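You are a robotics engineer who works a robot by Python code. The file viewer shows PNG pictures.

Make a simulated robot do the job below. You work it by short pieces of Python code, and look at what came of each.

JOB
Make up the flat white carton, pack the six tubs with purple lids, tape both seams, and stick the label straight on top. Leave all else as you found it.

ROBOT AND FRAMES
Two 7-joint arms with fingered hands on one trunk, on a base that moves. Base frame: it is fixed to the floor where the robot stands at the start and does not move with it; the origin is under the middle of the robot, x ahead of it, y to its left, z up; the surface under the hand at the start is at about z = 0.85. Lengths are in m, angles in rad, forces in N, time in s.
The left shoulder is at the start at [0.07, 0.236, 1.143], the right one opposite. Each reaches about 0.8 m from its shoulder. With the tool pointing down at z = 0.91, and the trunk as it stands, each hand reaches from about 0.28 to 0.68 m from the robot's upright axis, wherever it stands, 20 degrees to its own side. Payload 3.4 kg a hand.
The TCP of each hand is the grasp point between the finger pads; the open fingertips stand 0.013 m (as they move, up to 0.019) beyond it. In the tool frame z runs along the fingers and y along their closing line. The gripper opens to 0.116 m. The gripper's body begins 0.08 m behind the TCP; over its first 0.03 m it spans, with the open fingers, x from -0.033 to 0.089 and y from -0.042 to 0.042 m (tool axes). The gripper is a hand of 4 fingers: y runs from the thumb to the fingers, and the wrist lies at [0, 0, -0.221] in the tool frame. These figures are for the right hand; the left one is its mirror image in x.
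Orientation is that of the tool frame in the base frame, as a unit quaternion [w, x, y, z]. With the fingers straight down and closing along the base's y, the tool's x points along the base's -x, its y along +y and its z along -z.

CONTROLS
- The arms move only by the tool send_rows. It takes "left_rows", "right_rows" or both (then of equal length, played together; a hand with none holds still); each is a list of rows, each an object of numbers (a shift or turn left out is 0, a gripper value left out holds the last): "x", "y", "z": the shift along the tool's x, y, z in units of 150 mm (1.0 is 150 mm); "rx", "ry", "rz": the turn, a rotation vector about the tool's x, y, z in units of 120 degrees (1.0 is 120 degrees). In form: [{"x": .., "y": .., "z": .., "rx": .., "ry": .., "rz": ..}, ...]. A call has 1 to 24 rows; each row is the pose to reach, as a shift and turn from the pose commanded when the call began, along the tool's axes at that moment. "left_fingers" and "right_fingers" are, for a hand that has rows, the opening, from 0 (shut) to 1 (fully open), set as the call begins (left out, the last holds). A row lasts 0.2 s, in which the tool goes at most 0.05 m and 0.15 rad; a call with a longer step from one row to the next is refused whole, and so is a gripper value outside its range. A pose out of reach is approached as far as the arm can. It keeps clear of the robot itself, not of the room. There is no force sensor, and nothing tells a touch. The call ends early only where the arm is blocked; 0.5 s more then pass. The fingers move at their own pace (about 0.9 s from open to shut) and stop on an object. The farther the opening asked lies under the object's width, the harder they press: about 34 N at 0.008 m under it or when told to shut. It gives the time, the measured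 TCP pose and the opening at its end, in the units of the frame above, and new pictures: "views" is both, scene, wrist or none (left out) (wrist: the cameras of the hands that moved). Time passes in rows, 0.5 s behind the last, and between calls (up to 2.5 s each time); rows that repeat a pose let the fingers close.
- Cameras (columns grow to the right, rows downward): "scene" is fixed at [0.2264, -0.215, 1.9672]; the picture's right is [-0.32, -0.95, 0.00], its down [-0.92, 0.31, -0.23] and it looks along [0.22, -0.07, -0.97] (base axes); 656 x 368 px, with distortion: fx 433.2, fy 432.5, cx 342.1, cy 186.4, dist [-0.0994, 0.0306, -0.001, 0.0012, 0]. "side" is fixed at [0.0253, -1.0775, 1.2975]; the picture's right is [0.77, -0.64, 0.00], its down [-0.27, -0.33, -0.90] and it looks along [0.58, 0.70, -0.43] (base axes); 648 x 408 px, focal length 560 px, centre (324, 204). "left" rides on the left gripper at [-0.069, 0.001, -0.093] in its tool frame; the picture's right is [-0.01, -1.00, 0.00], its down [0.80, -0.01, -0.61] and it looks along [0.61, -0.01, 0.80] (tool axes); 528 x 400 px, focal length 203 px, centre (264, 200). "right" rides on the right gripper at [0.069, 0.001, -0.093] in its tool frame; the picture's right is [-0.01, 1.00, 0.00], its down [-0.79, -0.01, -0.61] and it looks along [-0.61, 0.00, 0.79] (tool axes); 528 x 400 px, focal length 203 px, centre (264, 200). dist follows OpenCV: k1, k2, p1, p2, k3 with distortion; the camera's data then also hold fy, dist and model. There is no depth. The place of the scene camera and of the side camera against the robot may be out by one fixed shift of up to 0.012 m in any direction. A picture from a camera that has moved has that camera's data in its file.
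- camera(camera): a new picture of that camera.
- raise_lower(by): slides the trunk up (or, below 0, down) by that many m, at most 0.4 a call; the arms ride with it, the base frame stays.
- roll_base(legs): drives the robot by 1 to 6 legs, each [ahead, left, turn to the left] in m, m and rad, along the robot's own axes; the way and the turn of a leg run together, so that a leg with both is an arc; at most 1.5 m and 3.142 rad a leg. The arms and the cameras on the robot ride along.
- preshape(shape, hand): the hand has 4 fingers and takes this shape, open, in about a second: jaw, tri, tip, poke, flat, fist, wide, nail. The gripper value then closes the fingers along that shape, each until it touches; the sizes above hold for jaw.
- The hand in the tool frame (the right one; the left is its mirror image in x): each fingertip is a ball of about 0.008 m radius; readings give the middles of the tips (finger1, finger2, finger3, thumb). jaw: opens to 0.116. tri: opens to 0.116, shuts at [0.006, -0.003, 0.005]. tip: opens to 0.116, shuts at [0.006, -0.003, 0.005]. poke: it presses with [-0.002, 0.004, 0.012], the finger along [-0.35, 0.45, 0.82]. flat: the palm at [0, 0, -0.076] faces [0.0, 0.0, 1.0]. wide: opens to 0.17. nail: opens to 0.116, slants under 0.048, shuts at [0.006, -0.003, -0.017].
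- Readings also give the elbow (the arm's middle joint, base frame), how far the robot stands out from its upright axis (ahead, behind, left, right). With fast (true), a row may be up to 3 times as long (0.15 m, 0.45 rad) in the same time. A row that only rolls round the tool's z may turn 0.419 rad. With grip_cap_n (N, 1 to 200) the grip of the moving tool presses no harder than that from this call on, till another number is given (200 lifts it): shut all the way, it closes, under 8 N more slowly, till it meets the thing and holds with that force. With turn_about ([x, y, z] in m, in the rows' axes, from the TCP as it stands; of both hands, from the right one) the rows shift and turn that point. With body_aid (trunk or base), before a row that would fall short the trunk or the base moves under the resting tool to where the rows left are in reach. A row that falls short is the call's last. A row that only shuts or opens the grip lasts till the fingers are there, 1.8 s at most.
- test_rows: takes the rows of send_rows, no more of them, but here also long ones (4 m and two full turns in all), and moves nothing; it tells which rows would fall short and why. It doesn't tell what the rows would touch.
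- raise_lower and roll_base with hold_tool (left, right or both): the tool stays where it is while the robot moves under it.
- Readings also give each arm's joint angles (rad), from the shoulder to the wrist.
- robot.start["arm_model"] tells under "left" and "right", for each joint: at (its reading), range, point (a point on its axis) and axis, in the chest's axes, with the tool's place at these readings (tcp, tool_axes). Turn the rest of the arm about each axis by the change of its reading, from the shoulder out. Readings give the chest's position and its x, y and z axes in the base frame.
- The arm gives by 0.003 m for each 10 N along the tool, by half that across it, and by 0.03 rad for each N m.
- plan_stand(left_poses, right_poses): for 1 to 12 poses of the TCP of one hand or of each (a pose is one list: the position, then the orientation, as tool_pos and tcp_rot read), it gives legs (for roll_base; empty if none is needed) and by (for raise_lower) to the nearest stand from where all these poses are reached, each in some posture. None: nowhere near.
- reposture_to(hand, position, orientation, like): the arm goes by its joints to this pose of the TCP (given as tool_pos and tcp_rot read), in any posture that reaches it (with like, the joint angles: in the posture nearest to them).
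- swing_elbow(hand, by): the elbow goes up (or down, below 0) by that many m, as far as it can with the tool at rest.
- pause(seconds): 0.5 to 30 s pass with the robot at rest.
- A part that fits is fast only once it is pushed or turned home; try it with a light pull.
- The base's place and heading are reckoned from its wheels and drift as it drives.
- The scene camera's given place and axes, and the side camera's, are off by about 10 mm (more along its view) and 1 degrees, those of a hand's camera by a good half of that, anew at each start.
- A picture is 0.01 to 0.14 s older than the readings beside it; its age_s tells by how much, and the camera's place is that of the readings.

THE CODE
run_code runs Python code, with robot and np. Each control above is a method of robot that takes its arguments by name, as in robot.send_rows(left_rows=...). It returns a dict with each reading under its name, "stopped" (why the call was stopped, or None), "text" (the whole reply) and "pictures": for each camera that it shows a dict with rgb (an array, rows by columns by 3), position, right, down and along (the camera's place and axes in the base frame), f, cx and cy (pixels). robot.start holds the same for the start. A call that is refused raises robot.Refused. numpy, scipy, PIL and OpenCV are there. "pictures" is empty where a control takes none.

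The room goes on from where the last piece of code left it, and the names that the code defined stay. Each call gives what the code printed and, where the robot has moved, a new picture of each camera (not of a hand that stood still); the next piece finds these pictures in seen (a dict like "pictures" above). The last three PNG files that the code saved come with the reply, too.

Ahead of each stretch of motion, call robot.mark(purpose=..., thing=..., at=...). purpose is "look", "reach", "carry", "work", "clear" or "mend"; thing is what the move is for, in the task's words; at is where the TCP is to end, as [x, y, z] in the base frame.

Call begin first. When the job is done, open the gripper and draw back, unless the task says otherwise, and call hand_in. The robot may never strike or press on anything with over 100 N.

Request:
begin()

```text
The code runs in /workdir/runs/start0.
time_s: 0.0
left_tool_pos: [0.4096, 0.3496, 0.9943]
left_tcp_rot: [-0.001, 0.001, 1.0, 0.0]
left_opening: 0.1158
left_shape: jaw
left_fingertips: [[-0.0194, 0.066, 0.0054], [0.0188, 0.0661, 0.0044], [0.0187, -0.0661, 0.0048], [-0.0192, -0.0665, 0.0053]]
left_joint angles: [0.841, 1.218, -0.492, 1.993, 1.501, -2.007, 2.201]
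left_elbow: [0.1685, 0.4873, 1.0904]
right_tool_pos: [0.4598, -0.1136, 1.078]
right_tcp_rot: [-0.001, 0.0, 1.0, 0.0]
right_opening: 0.116
right_shape: jaw
right_fingertips: [[0.0191, 0.0654, 0.0055], [-0.0183, 0.0655, 0.0047], [-0.0183, -0.0664, 0.0051], [0.0189, -0.0664, 0.0059]]
right_joint angles: [1.628, 0.531, -1.154, 1.644, -1.484, 2.011, 2.714]
right_elbow: [0.3206, -0.3522, 1.1696]
trunk travel left (down, up): [-0.65, 0.29]
robot x, y, heading: [0.0003, -0.0044, 0.006]
stands out: [0.508, 0.263, 0.563, 0.424]
chest position: [0.0036, 0.0011, 1.1441]
chest axes: [[1.0, 0.0, -0.0027], [0.0, 1.0, -0.0009], [0.0027, 0.0009, 1.0]]
at 0 s; pictures: scene, right, left, side
```

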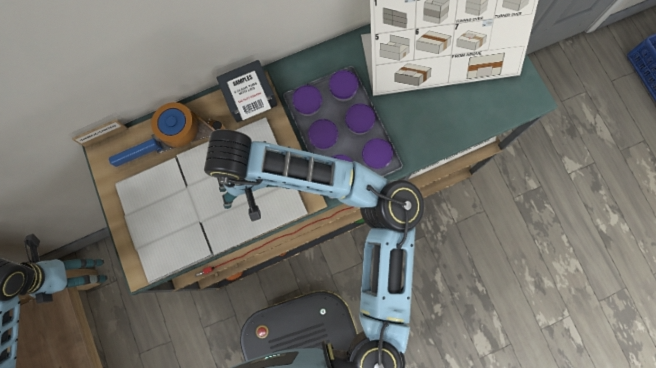

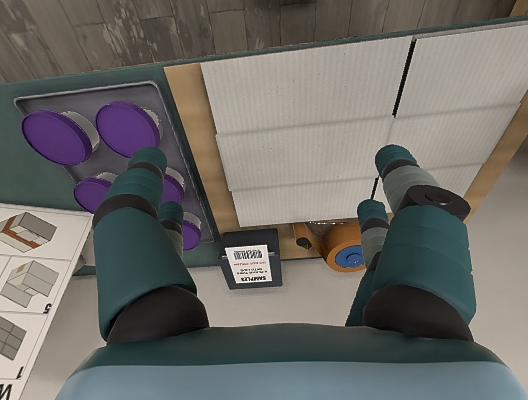

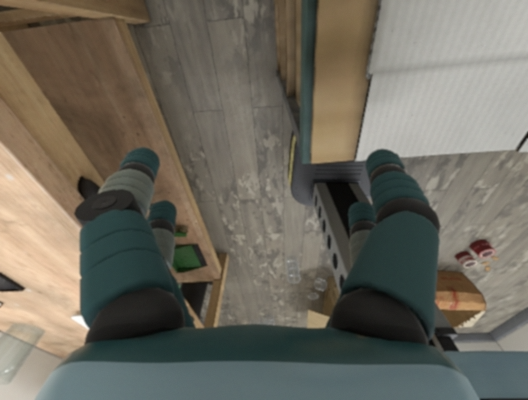

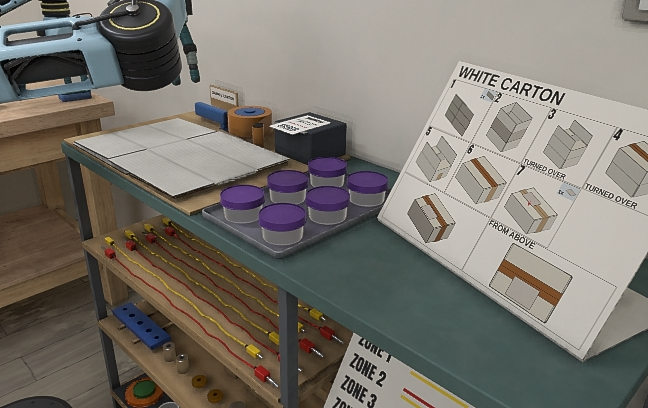

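```python
from PIL import Image
import cv2, json
print(robot.start.keys())
P=robot.start['pictures']
for k,v in P.items():
    print(k,{a:(b if a!='rgb' else b.shape) for a,b in v.items()})
def crop(pic,box,s,name):
    im=Image.fromarray(pic['rgb'] if isinstance(pic,dict) else pic).crop(box)
    im=im.resize((int(im.width*s),int(im.height*s)),Image.LANCZOS); im.save(name)
crop(P['side'],(370,50,648,370),4,'a.png')
crop(P['side'],(50,70,400,270),4,'b.png')
crop(P['scene'],(60,40,420,310),4,'c.png')
print(robot.start['arm_model'])
```

```text
dict_keys(['stopped', 'text', 'time_s', 'left_tool_pos', 'left_tcp_rot', 'left_opening', 'left_shape', 'left_fingertips', 'left_joint angles', 'left_elbow', 'right_tool_pos', 'right_tcp_rot', 'right_opening', 'right_shape', 'right_fingertips', 'right_joint angles', 'right_elbow', 'trunk travel left (down, up)', 'robot x, y, heading', 'stands out', 'chest position', 'chest axes', 'pictures', 'arm_model'])
scene {'position': array([ 0.2264, -0.215 ,  1.9672]), 'right': array([-0.3193, -0.9477,  0.    ]), 'down': array([-0.9215,  0.3105, -0.2332]), 'along': array([ 0.221 , -0.0744, -0.9724]), 'f': 433.2, 'cx': 342.1, 'cy': 186.4, 'fy': 432.5, 'dist': array([-0.0994,  0.0306, -0.001 ,  0.0012,  0.    ]), 'model': 'radial', 'age_s': 0.041, 'rgb': (368, 656, 3)}
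right {'position': array([ 0.3922, -0.114 ,  1.171 ]), 'right': array([ 8.6e-03,  1.0e+00, -9.0e-04]), 'down': array([ 0.7953, -0.0064,  0.6061]), 'along': array([ 0.6061, -0.0059, -0.7953]), 'f': 203.0, 'cx': 264.0, 'cy': 200.0, 'age_s': 0.039, 'rgb': (400, 528, 3)}
left {'position': array([0.4785, 0.3505, 1.0862]), 'right': array([ 1.08e-02, -1.00e+00,  4.00e-04]), 'down': array([-0.794 , -0.0083,  0.6079]), 'along': array([-0.6079, -0.0069, -0.7941]), 'f': 203.0, 'cx': 264.0, 'cy': 200.0, 'age_s': 0.037, 'rgb': (400, 528, 3)}
side {'position': array([ 0.0253, -1.0775,  1.2975]), 'right': array([ 0.7703, -0.6377,  0.    ]), 'down': array([-0.2726, -0.3293, -0.904 ]), 'along': array([ 0.5765,  0.6963, -0.4275]), 'f': 560.5, 'cx': 324.0, 'cy': 204.0, 'age_s': 0.042, 'rgb': (408, 648, 3)}
{'left': {'at': [0.84212, 1.21824, -0.49271, 1.99317, 1.50168, -2.00783, 2.20051], 'range': [[-1.15192, 2.96706], [-0.40143, 2.56563], [-2.56563, 2.56563], [0.03491, 2.51327], [-2.86234, 2.86234], [-2.00713, 2.00713], [-3.00197, 3.00197]], 'point': [[0.067, 0.1682, 0.0004], [0.067, 0.2351, 0.0005], [0.0882, 0.3121, -0.0183], [0.1639, 0.4872, -0.0516], [0.2524, 0.4579, -0.0119], [0.4031, 0.3477, 0.0759], [0.4033, 0.3478, 0.0209]], 'axis': [[0.0, -1.0, -0.0009], [0.6639, -0.0006, 0.7478], [-0.2582, -0.9387, 0.2285], [0.3043, -0.3035, -0.9029], [-0.7305, 0.534, -0.4257], [-0.5889, -0.8082, -0.0032], [-0.0041, -0.001, 1.0]], 'slides': [False, False, False, False, False, False, False], 'tcp': [0.404, 0.3479, -0.1455], 'tool_axes': [[-1.0, 0.0, -0.0041], [0.0, 1.0, 0.001], [0.0041, 0.001, -1.0]]}, 'right': {'at': [1.62857, 0.53006, -1.15384, 1.64358, -1.48301, 2.01027, 2.71434], 'range': [[-1.15192, 2.96706], [-0.40143, 2.56563], [-2.56563, 2.56563], [0.03491, 2.51327], [-2.86234, 2.86234], [-2.00713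, 2.00713], [-3.00197, 3.00197]], 'point': [[0.067, -0.1702, 0.0001], [0.067, -0.2371, 0.0001], [0.1376, -0.2786, 0.0043], [0.315, -0.3528, 0.0266], [0.3768, -0.2856, 0.0705], [0.4538, -0.1157, 0.1588], [0.4541, -0.1157, 0.1038]], 'axis': [[0.0, -1.0, -0.0009], [0.0603, 0.0009, -0.9982], [0.8612, -0.5057, 0.0516], [-0.2595, -0.3501, 0.9], [0.3733, 0.8232, 0.4278], [-0.91, 0.4145, -0.0036], [0.0044, 0.0008, -1.0]], 'slides': [False, False, False, False, False, False, False], 'tcp': [0.4548, -0.1156, -0.0626], 'tool_axes': [[-1.0, 0.0001, -0.0044], [0.0001, 1.0, 0.0008], [0.0044, 0.0008, -1.0]]}}
at 0 s; pictures: a.png, b.png, c.png
```

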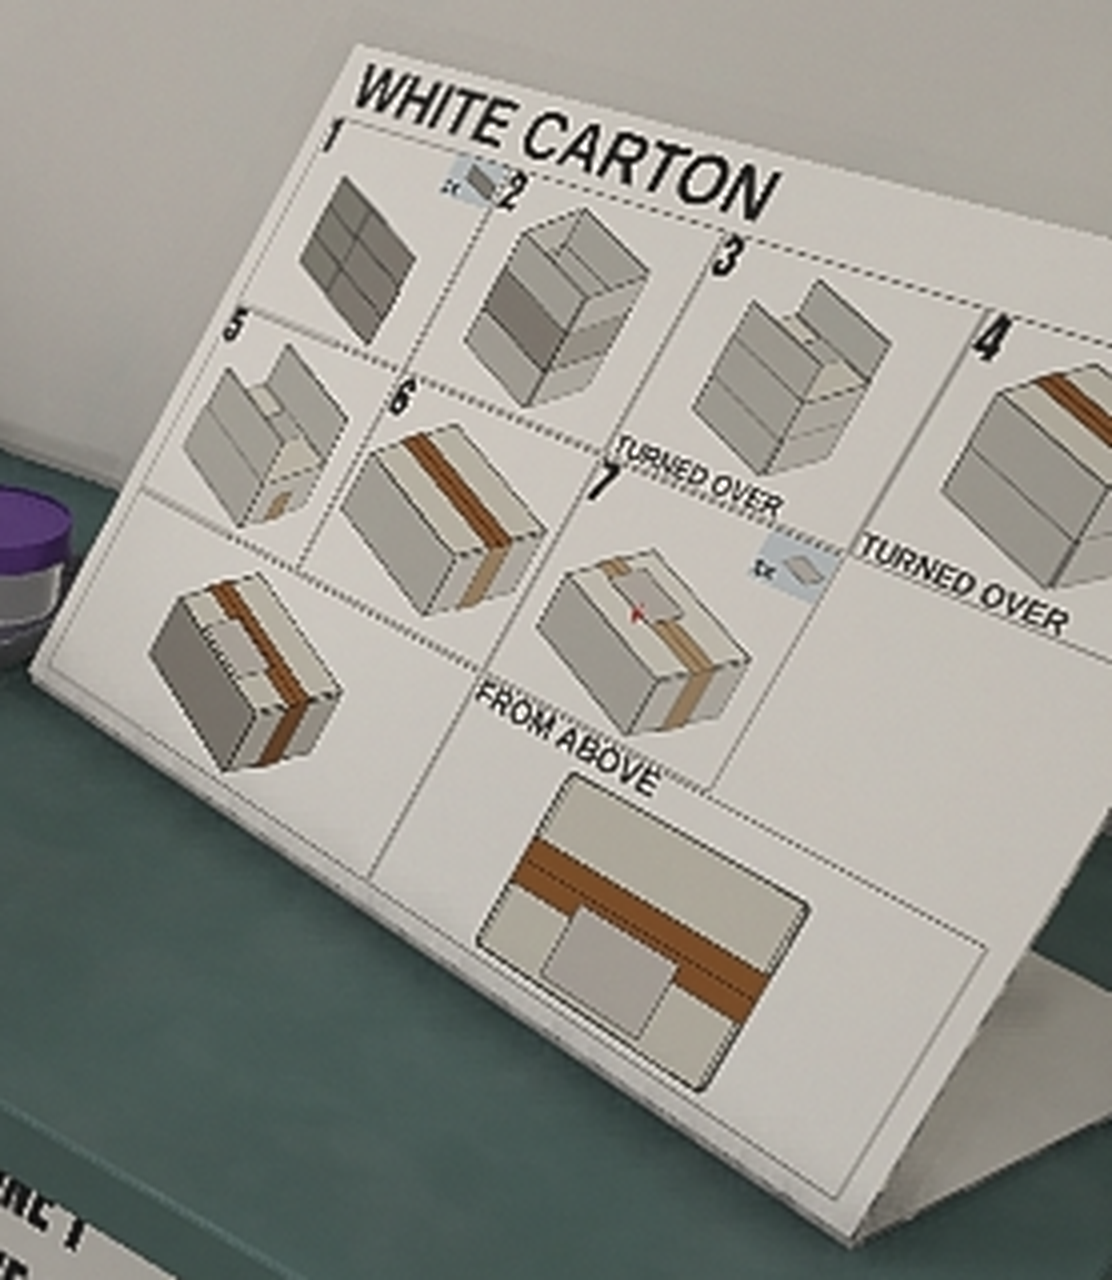

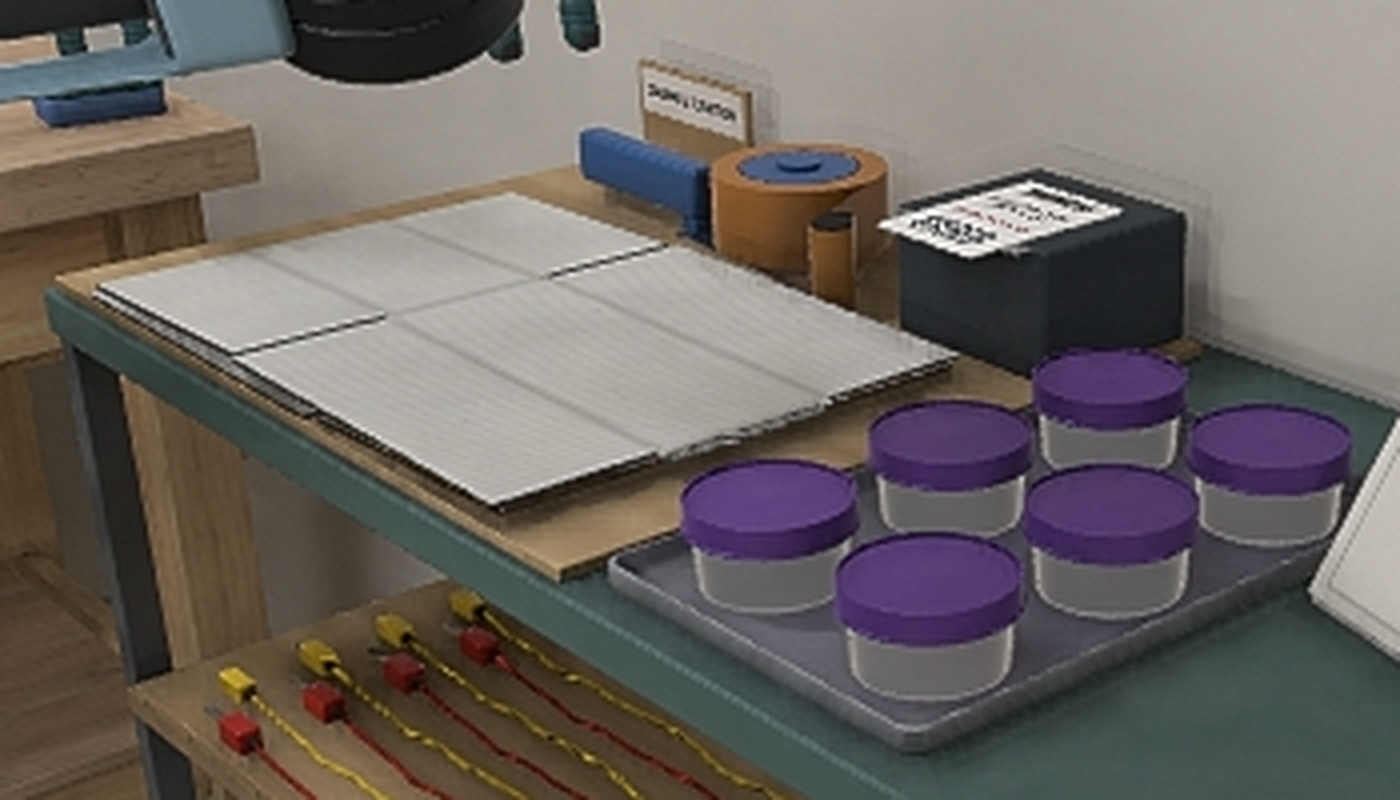

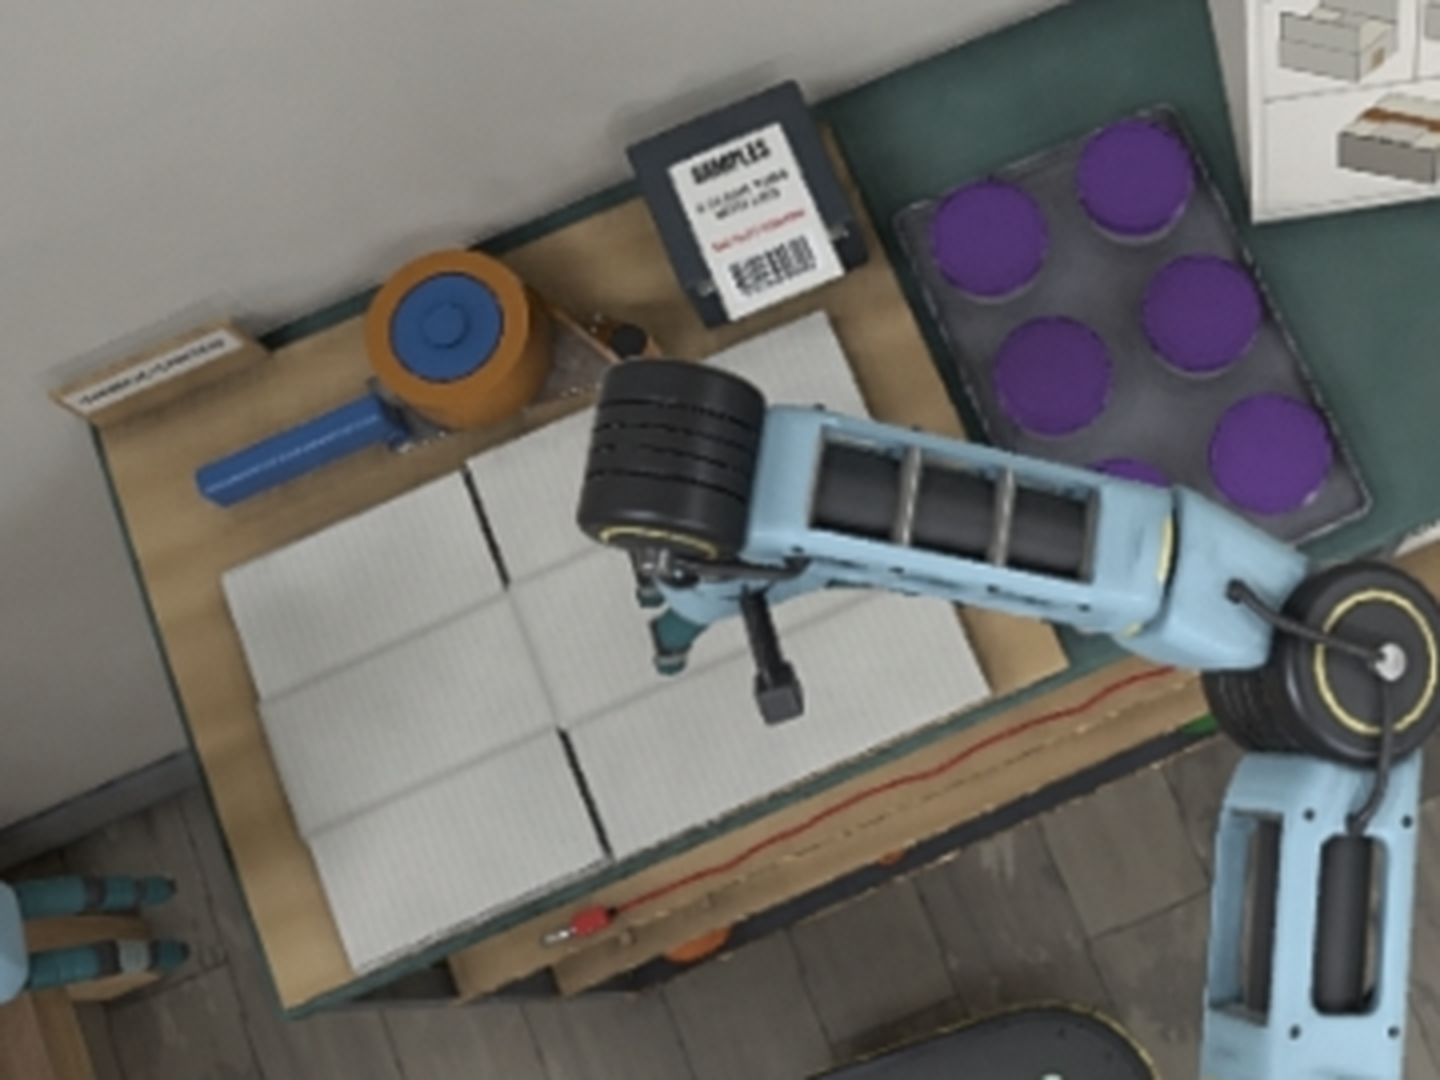

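```python
from scipy.spatial.transform import Rotation as Rot
from scipy.optimize import least_squares
np.set_printoptions(precision=4,suppress=True,linewidth=160)
def ray(pic,u,v):
    K=np.array([[pic['f'],0,pic['cx']],[0,pic.get('fy',pic['f']),pic['cy']],[0,0,1]])
    d=pic.get('dist',None)
    if d is not None:
        x,y=cv2.undistortPoints(np.array([[[u,v]]],float),K,np.array(d))[0,0]
    else:
        x,y=(u-pic['cx'])/pic['f'],(v-pic['cy'])/pic['f']
    r=x*pic['right']+y*pic['down']+pic['along']
    return np.array(pic['position']),r/np.linalg.norm(r)
def onz(pic,u,v,z):
    o,r=ray(pic,u,v); return o+r*(z-o[2])/r[2]
def proj(pic,p):
    p=np.atleast_2d(p)-pic['position']
    c=np.stack([p@pic['right'],p@pic['down'],p@pic['along']],1)
    x,y=c[:,0]/c[:,2],c[:,1]/c[:,2]
    d=pic.get('dist',None)
    if d is not None:
        r2=x*x+y*y; k=1+d[0]*r2+d[1]*r2*r2+d[4]*r2**3
        x,y=x*k+2*d[2]*x*y+d[3]*(r2+2*x*x), y*k+d[2]*(r2+2*y*y)+2*d[3]*x*y
    return np.stack([pic['f']*x+pic['cx'],pic.get('fy',pic['f'])*y+pic['cy']],1)
def tri(*obs):
    A=np.zeros((3,3));b=np.zeros(3);rs=[]
    for pic,u,v in obs:
        o,r=ray(pic,u,v);M=np.eye(3)-np.outer(r,r);A+=M;b+=M@o;rs.append((o,M))
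    p=np.linalg.solve(A,b)
    return p,[round(float(np.linalg.norm(M@(p-o))),4) for o,M in rs]
from PIL import ImageDraw
def gcrop(pic,box,s,name,step=10,pts=None,lines=None,enh=False):
    a=pic['rgb'] if isinstance(pic,dict) else pic
    im=Image.fromarray(a).crop(box)
    if enh:
        from PIL import ImageOps
        im=ImageOps.autocontrast(im,cutoff=0.5)
    im=im.resize((int(im.width*s),int(im.height*s)),Image.BICUBIC)
    d=ImageDraw.Draw(im)
    T=lambda u,v:((u-box[0]+0.5)*s,(v-box[1]+0.5)*s)
    if step:
        for u in range((box[0]//step+1)*step,box[2],step):
            x=T(u,0)[0]; d.line([(x,0),(x,8)],fill=(255,255,0)); d.text((x-8,10),str(u),fill=(255,255,0))
            for v in range((box[1]//step+1)*step,box[3],step):
                y=T(0,v)[1]; d.ellipse([x-1,y-1,x+1,y+1],fill=(255,255,0))
        for v in range((box[1]//step+1)*step,box[3],step):
            y=T(0,v)[1]; d.line([(0,y),(8,y)],fill=(255,255,0)); d.text((10,y-5),str(v),fill=(255,255,0))
    if pts is not None:
        for u,v in proj(pic,np.array(pts)):
            x,y=T(u,v); d.ellipse([x-3,y-3,x+3,y+3],outline=(255,0,0))
    if lines is not None:
        for L in lines:
            q=[T(*uv) for uv in proj(pic,np.array(L))]; d.line(q,fill=(255,0,0))
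    im.save(name)
gcrop(P['side'],(180,75,360,175),8,'a.png')
gcrop(P['scene'],(95,50,290,180),7,'b.png')
gcrop(P['right'],(190,190,410,310),6,'c.png')
```

```text
at 0 s; pictures: a.png, b.png, c.png
```

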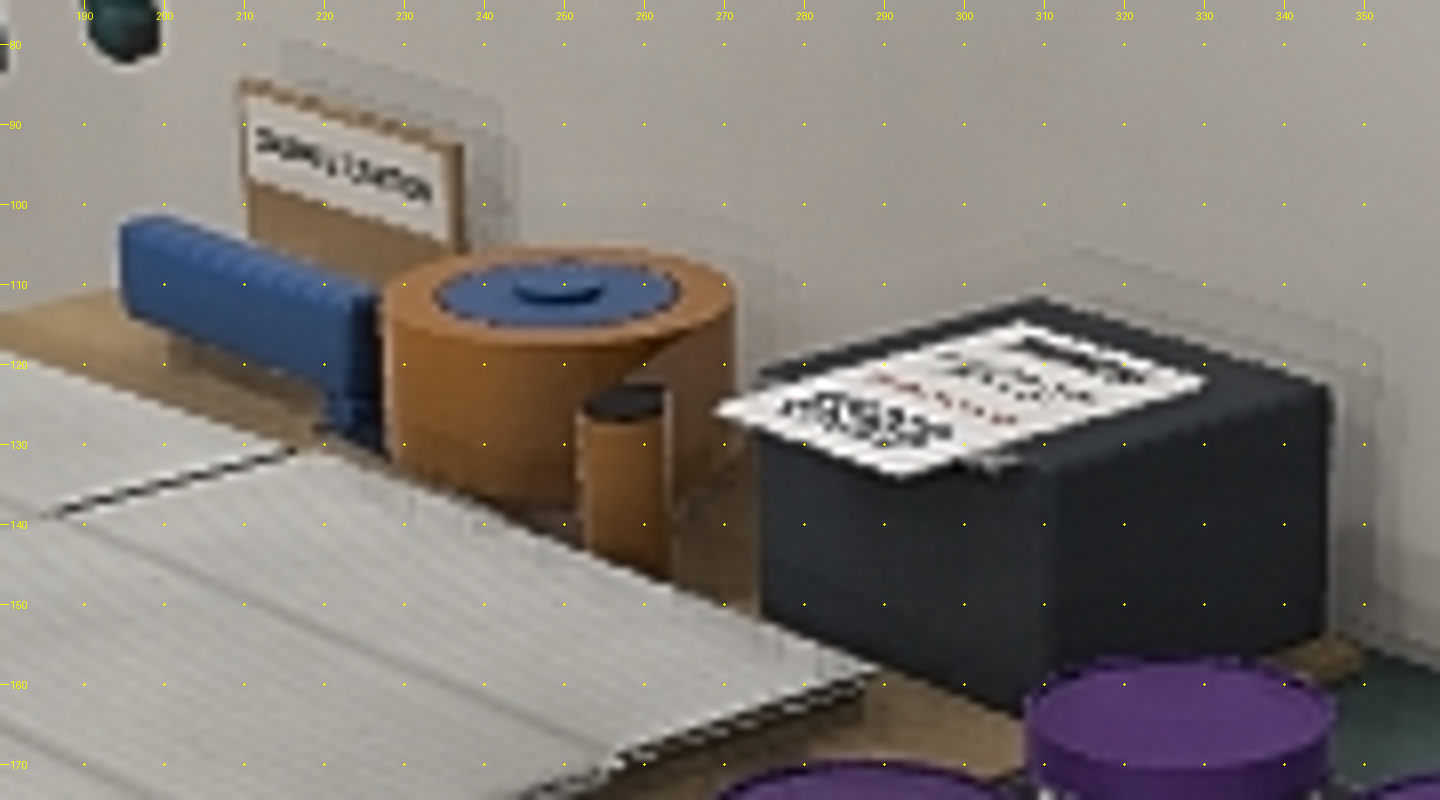

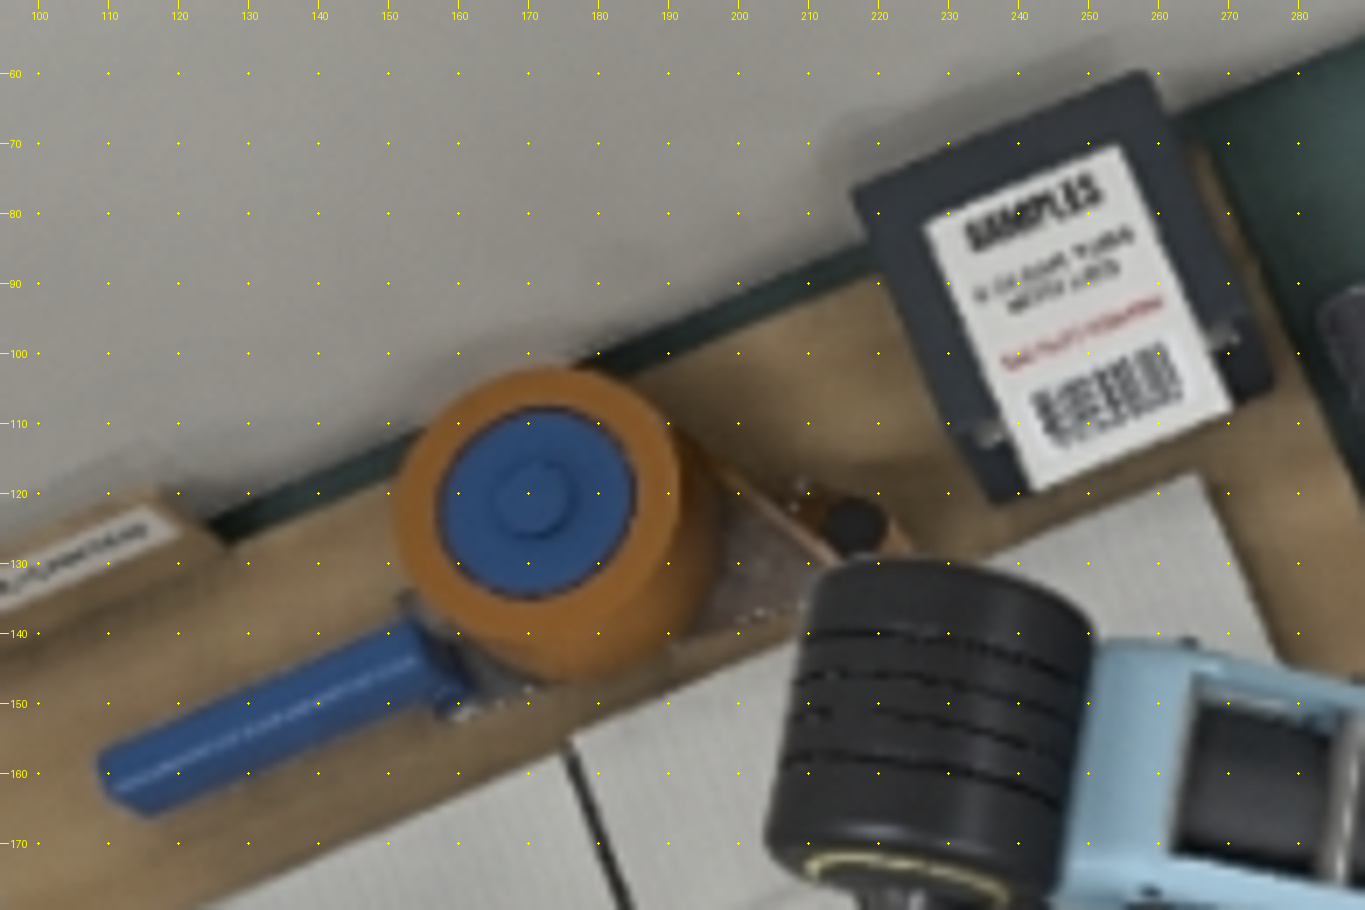

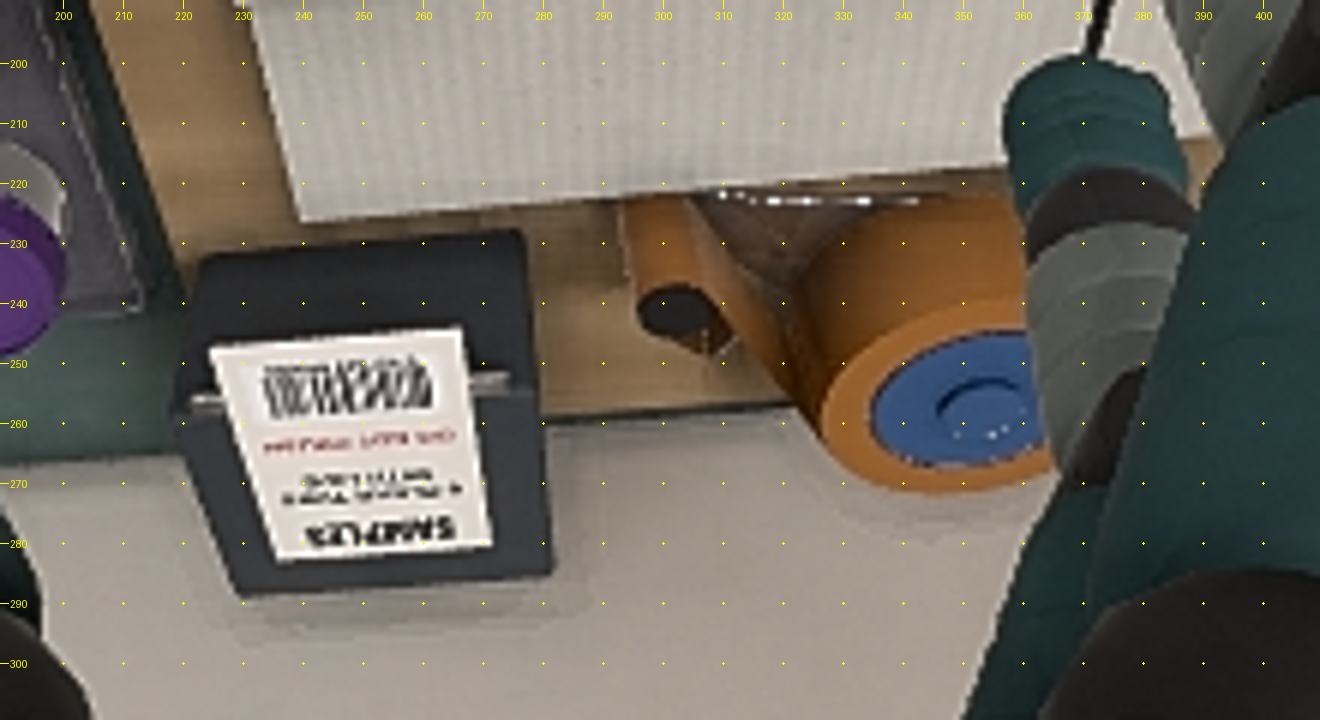

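```python
gcrop(P['side'],(55,105,305,225),6,'a.png')
gcrop(P['scene'],(100,100,340,300),6,'b.png')
gcrop(P['right'],(150,0,528,240),4,'c.png')
```

```text
at 0 s; pictures: a.png, b.png, c.png
```

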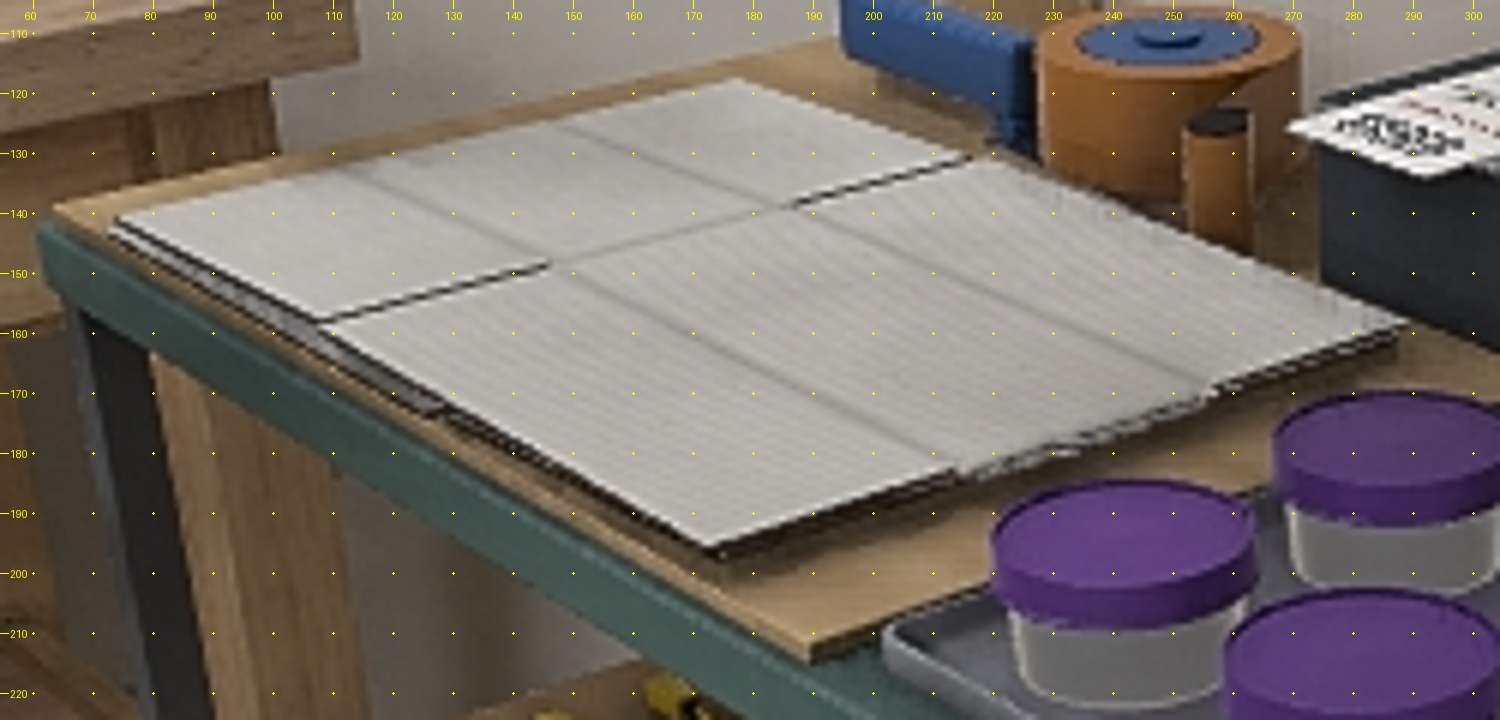

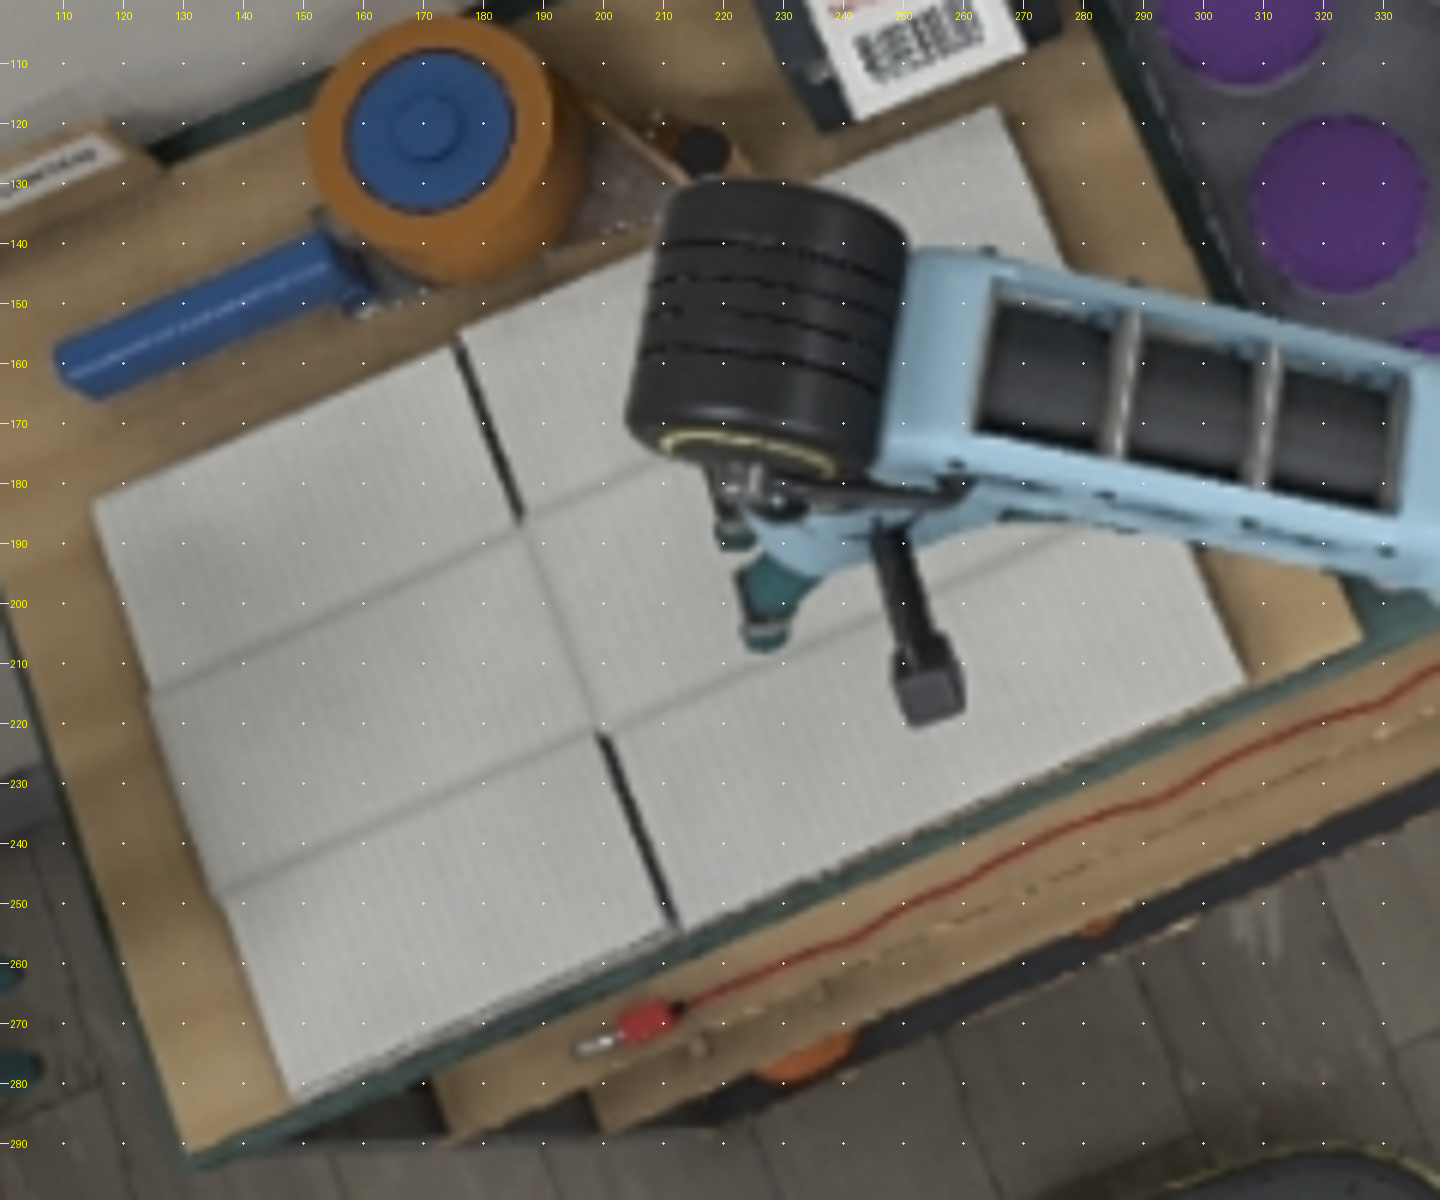

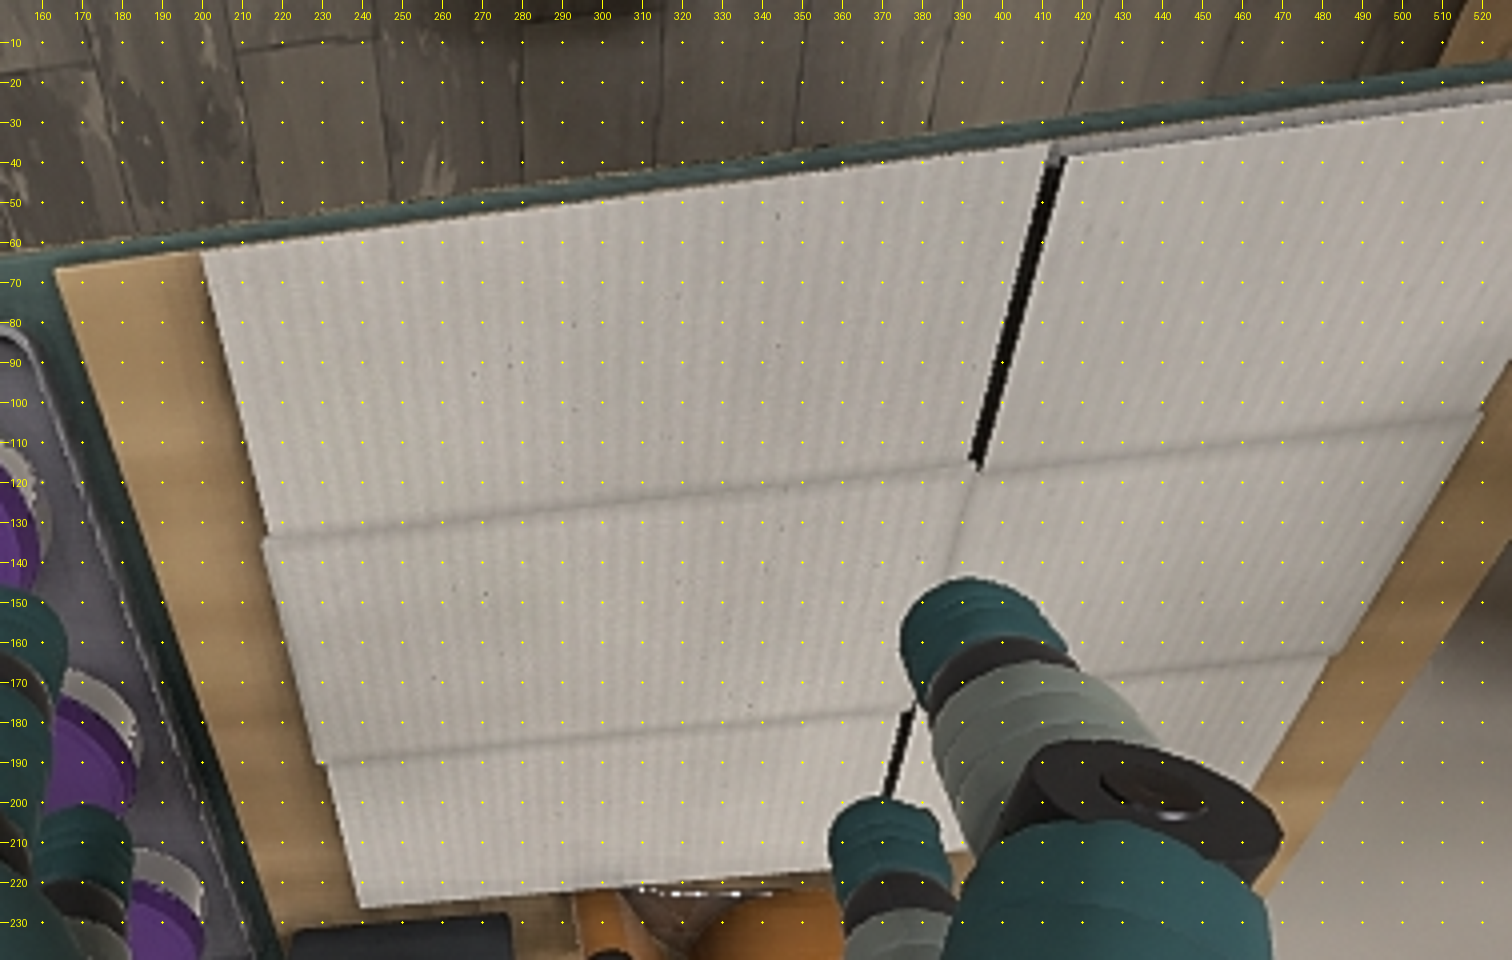

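```python
gcrop(P['left'],(280,0,528,200),6,'a.png')
gcrop(P['scene'],(270,0,550,200),5,'b.png')
gcrop(P['right'],(0,50,240,400),4,'c.png')
```

```text
at 0 s; pictures: a.png, b.png, c.png
```

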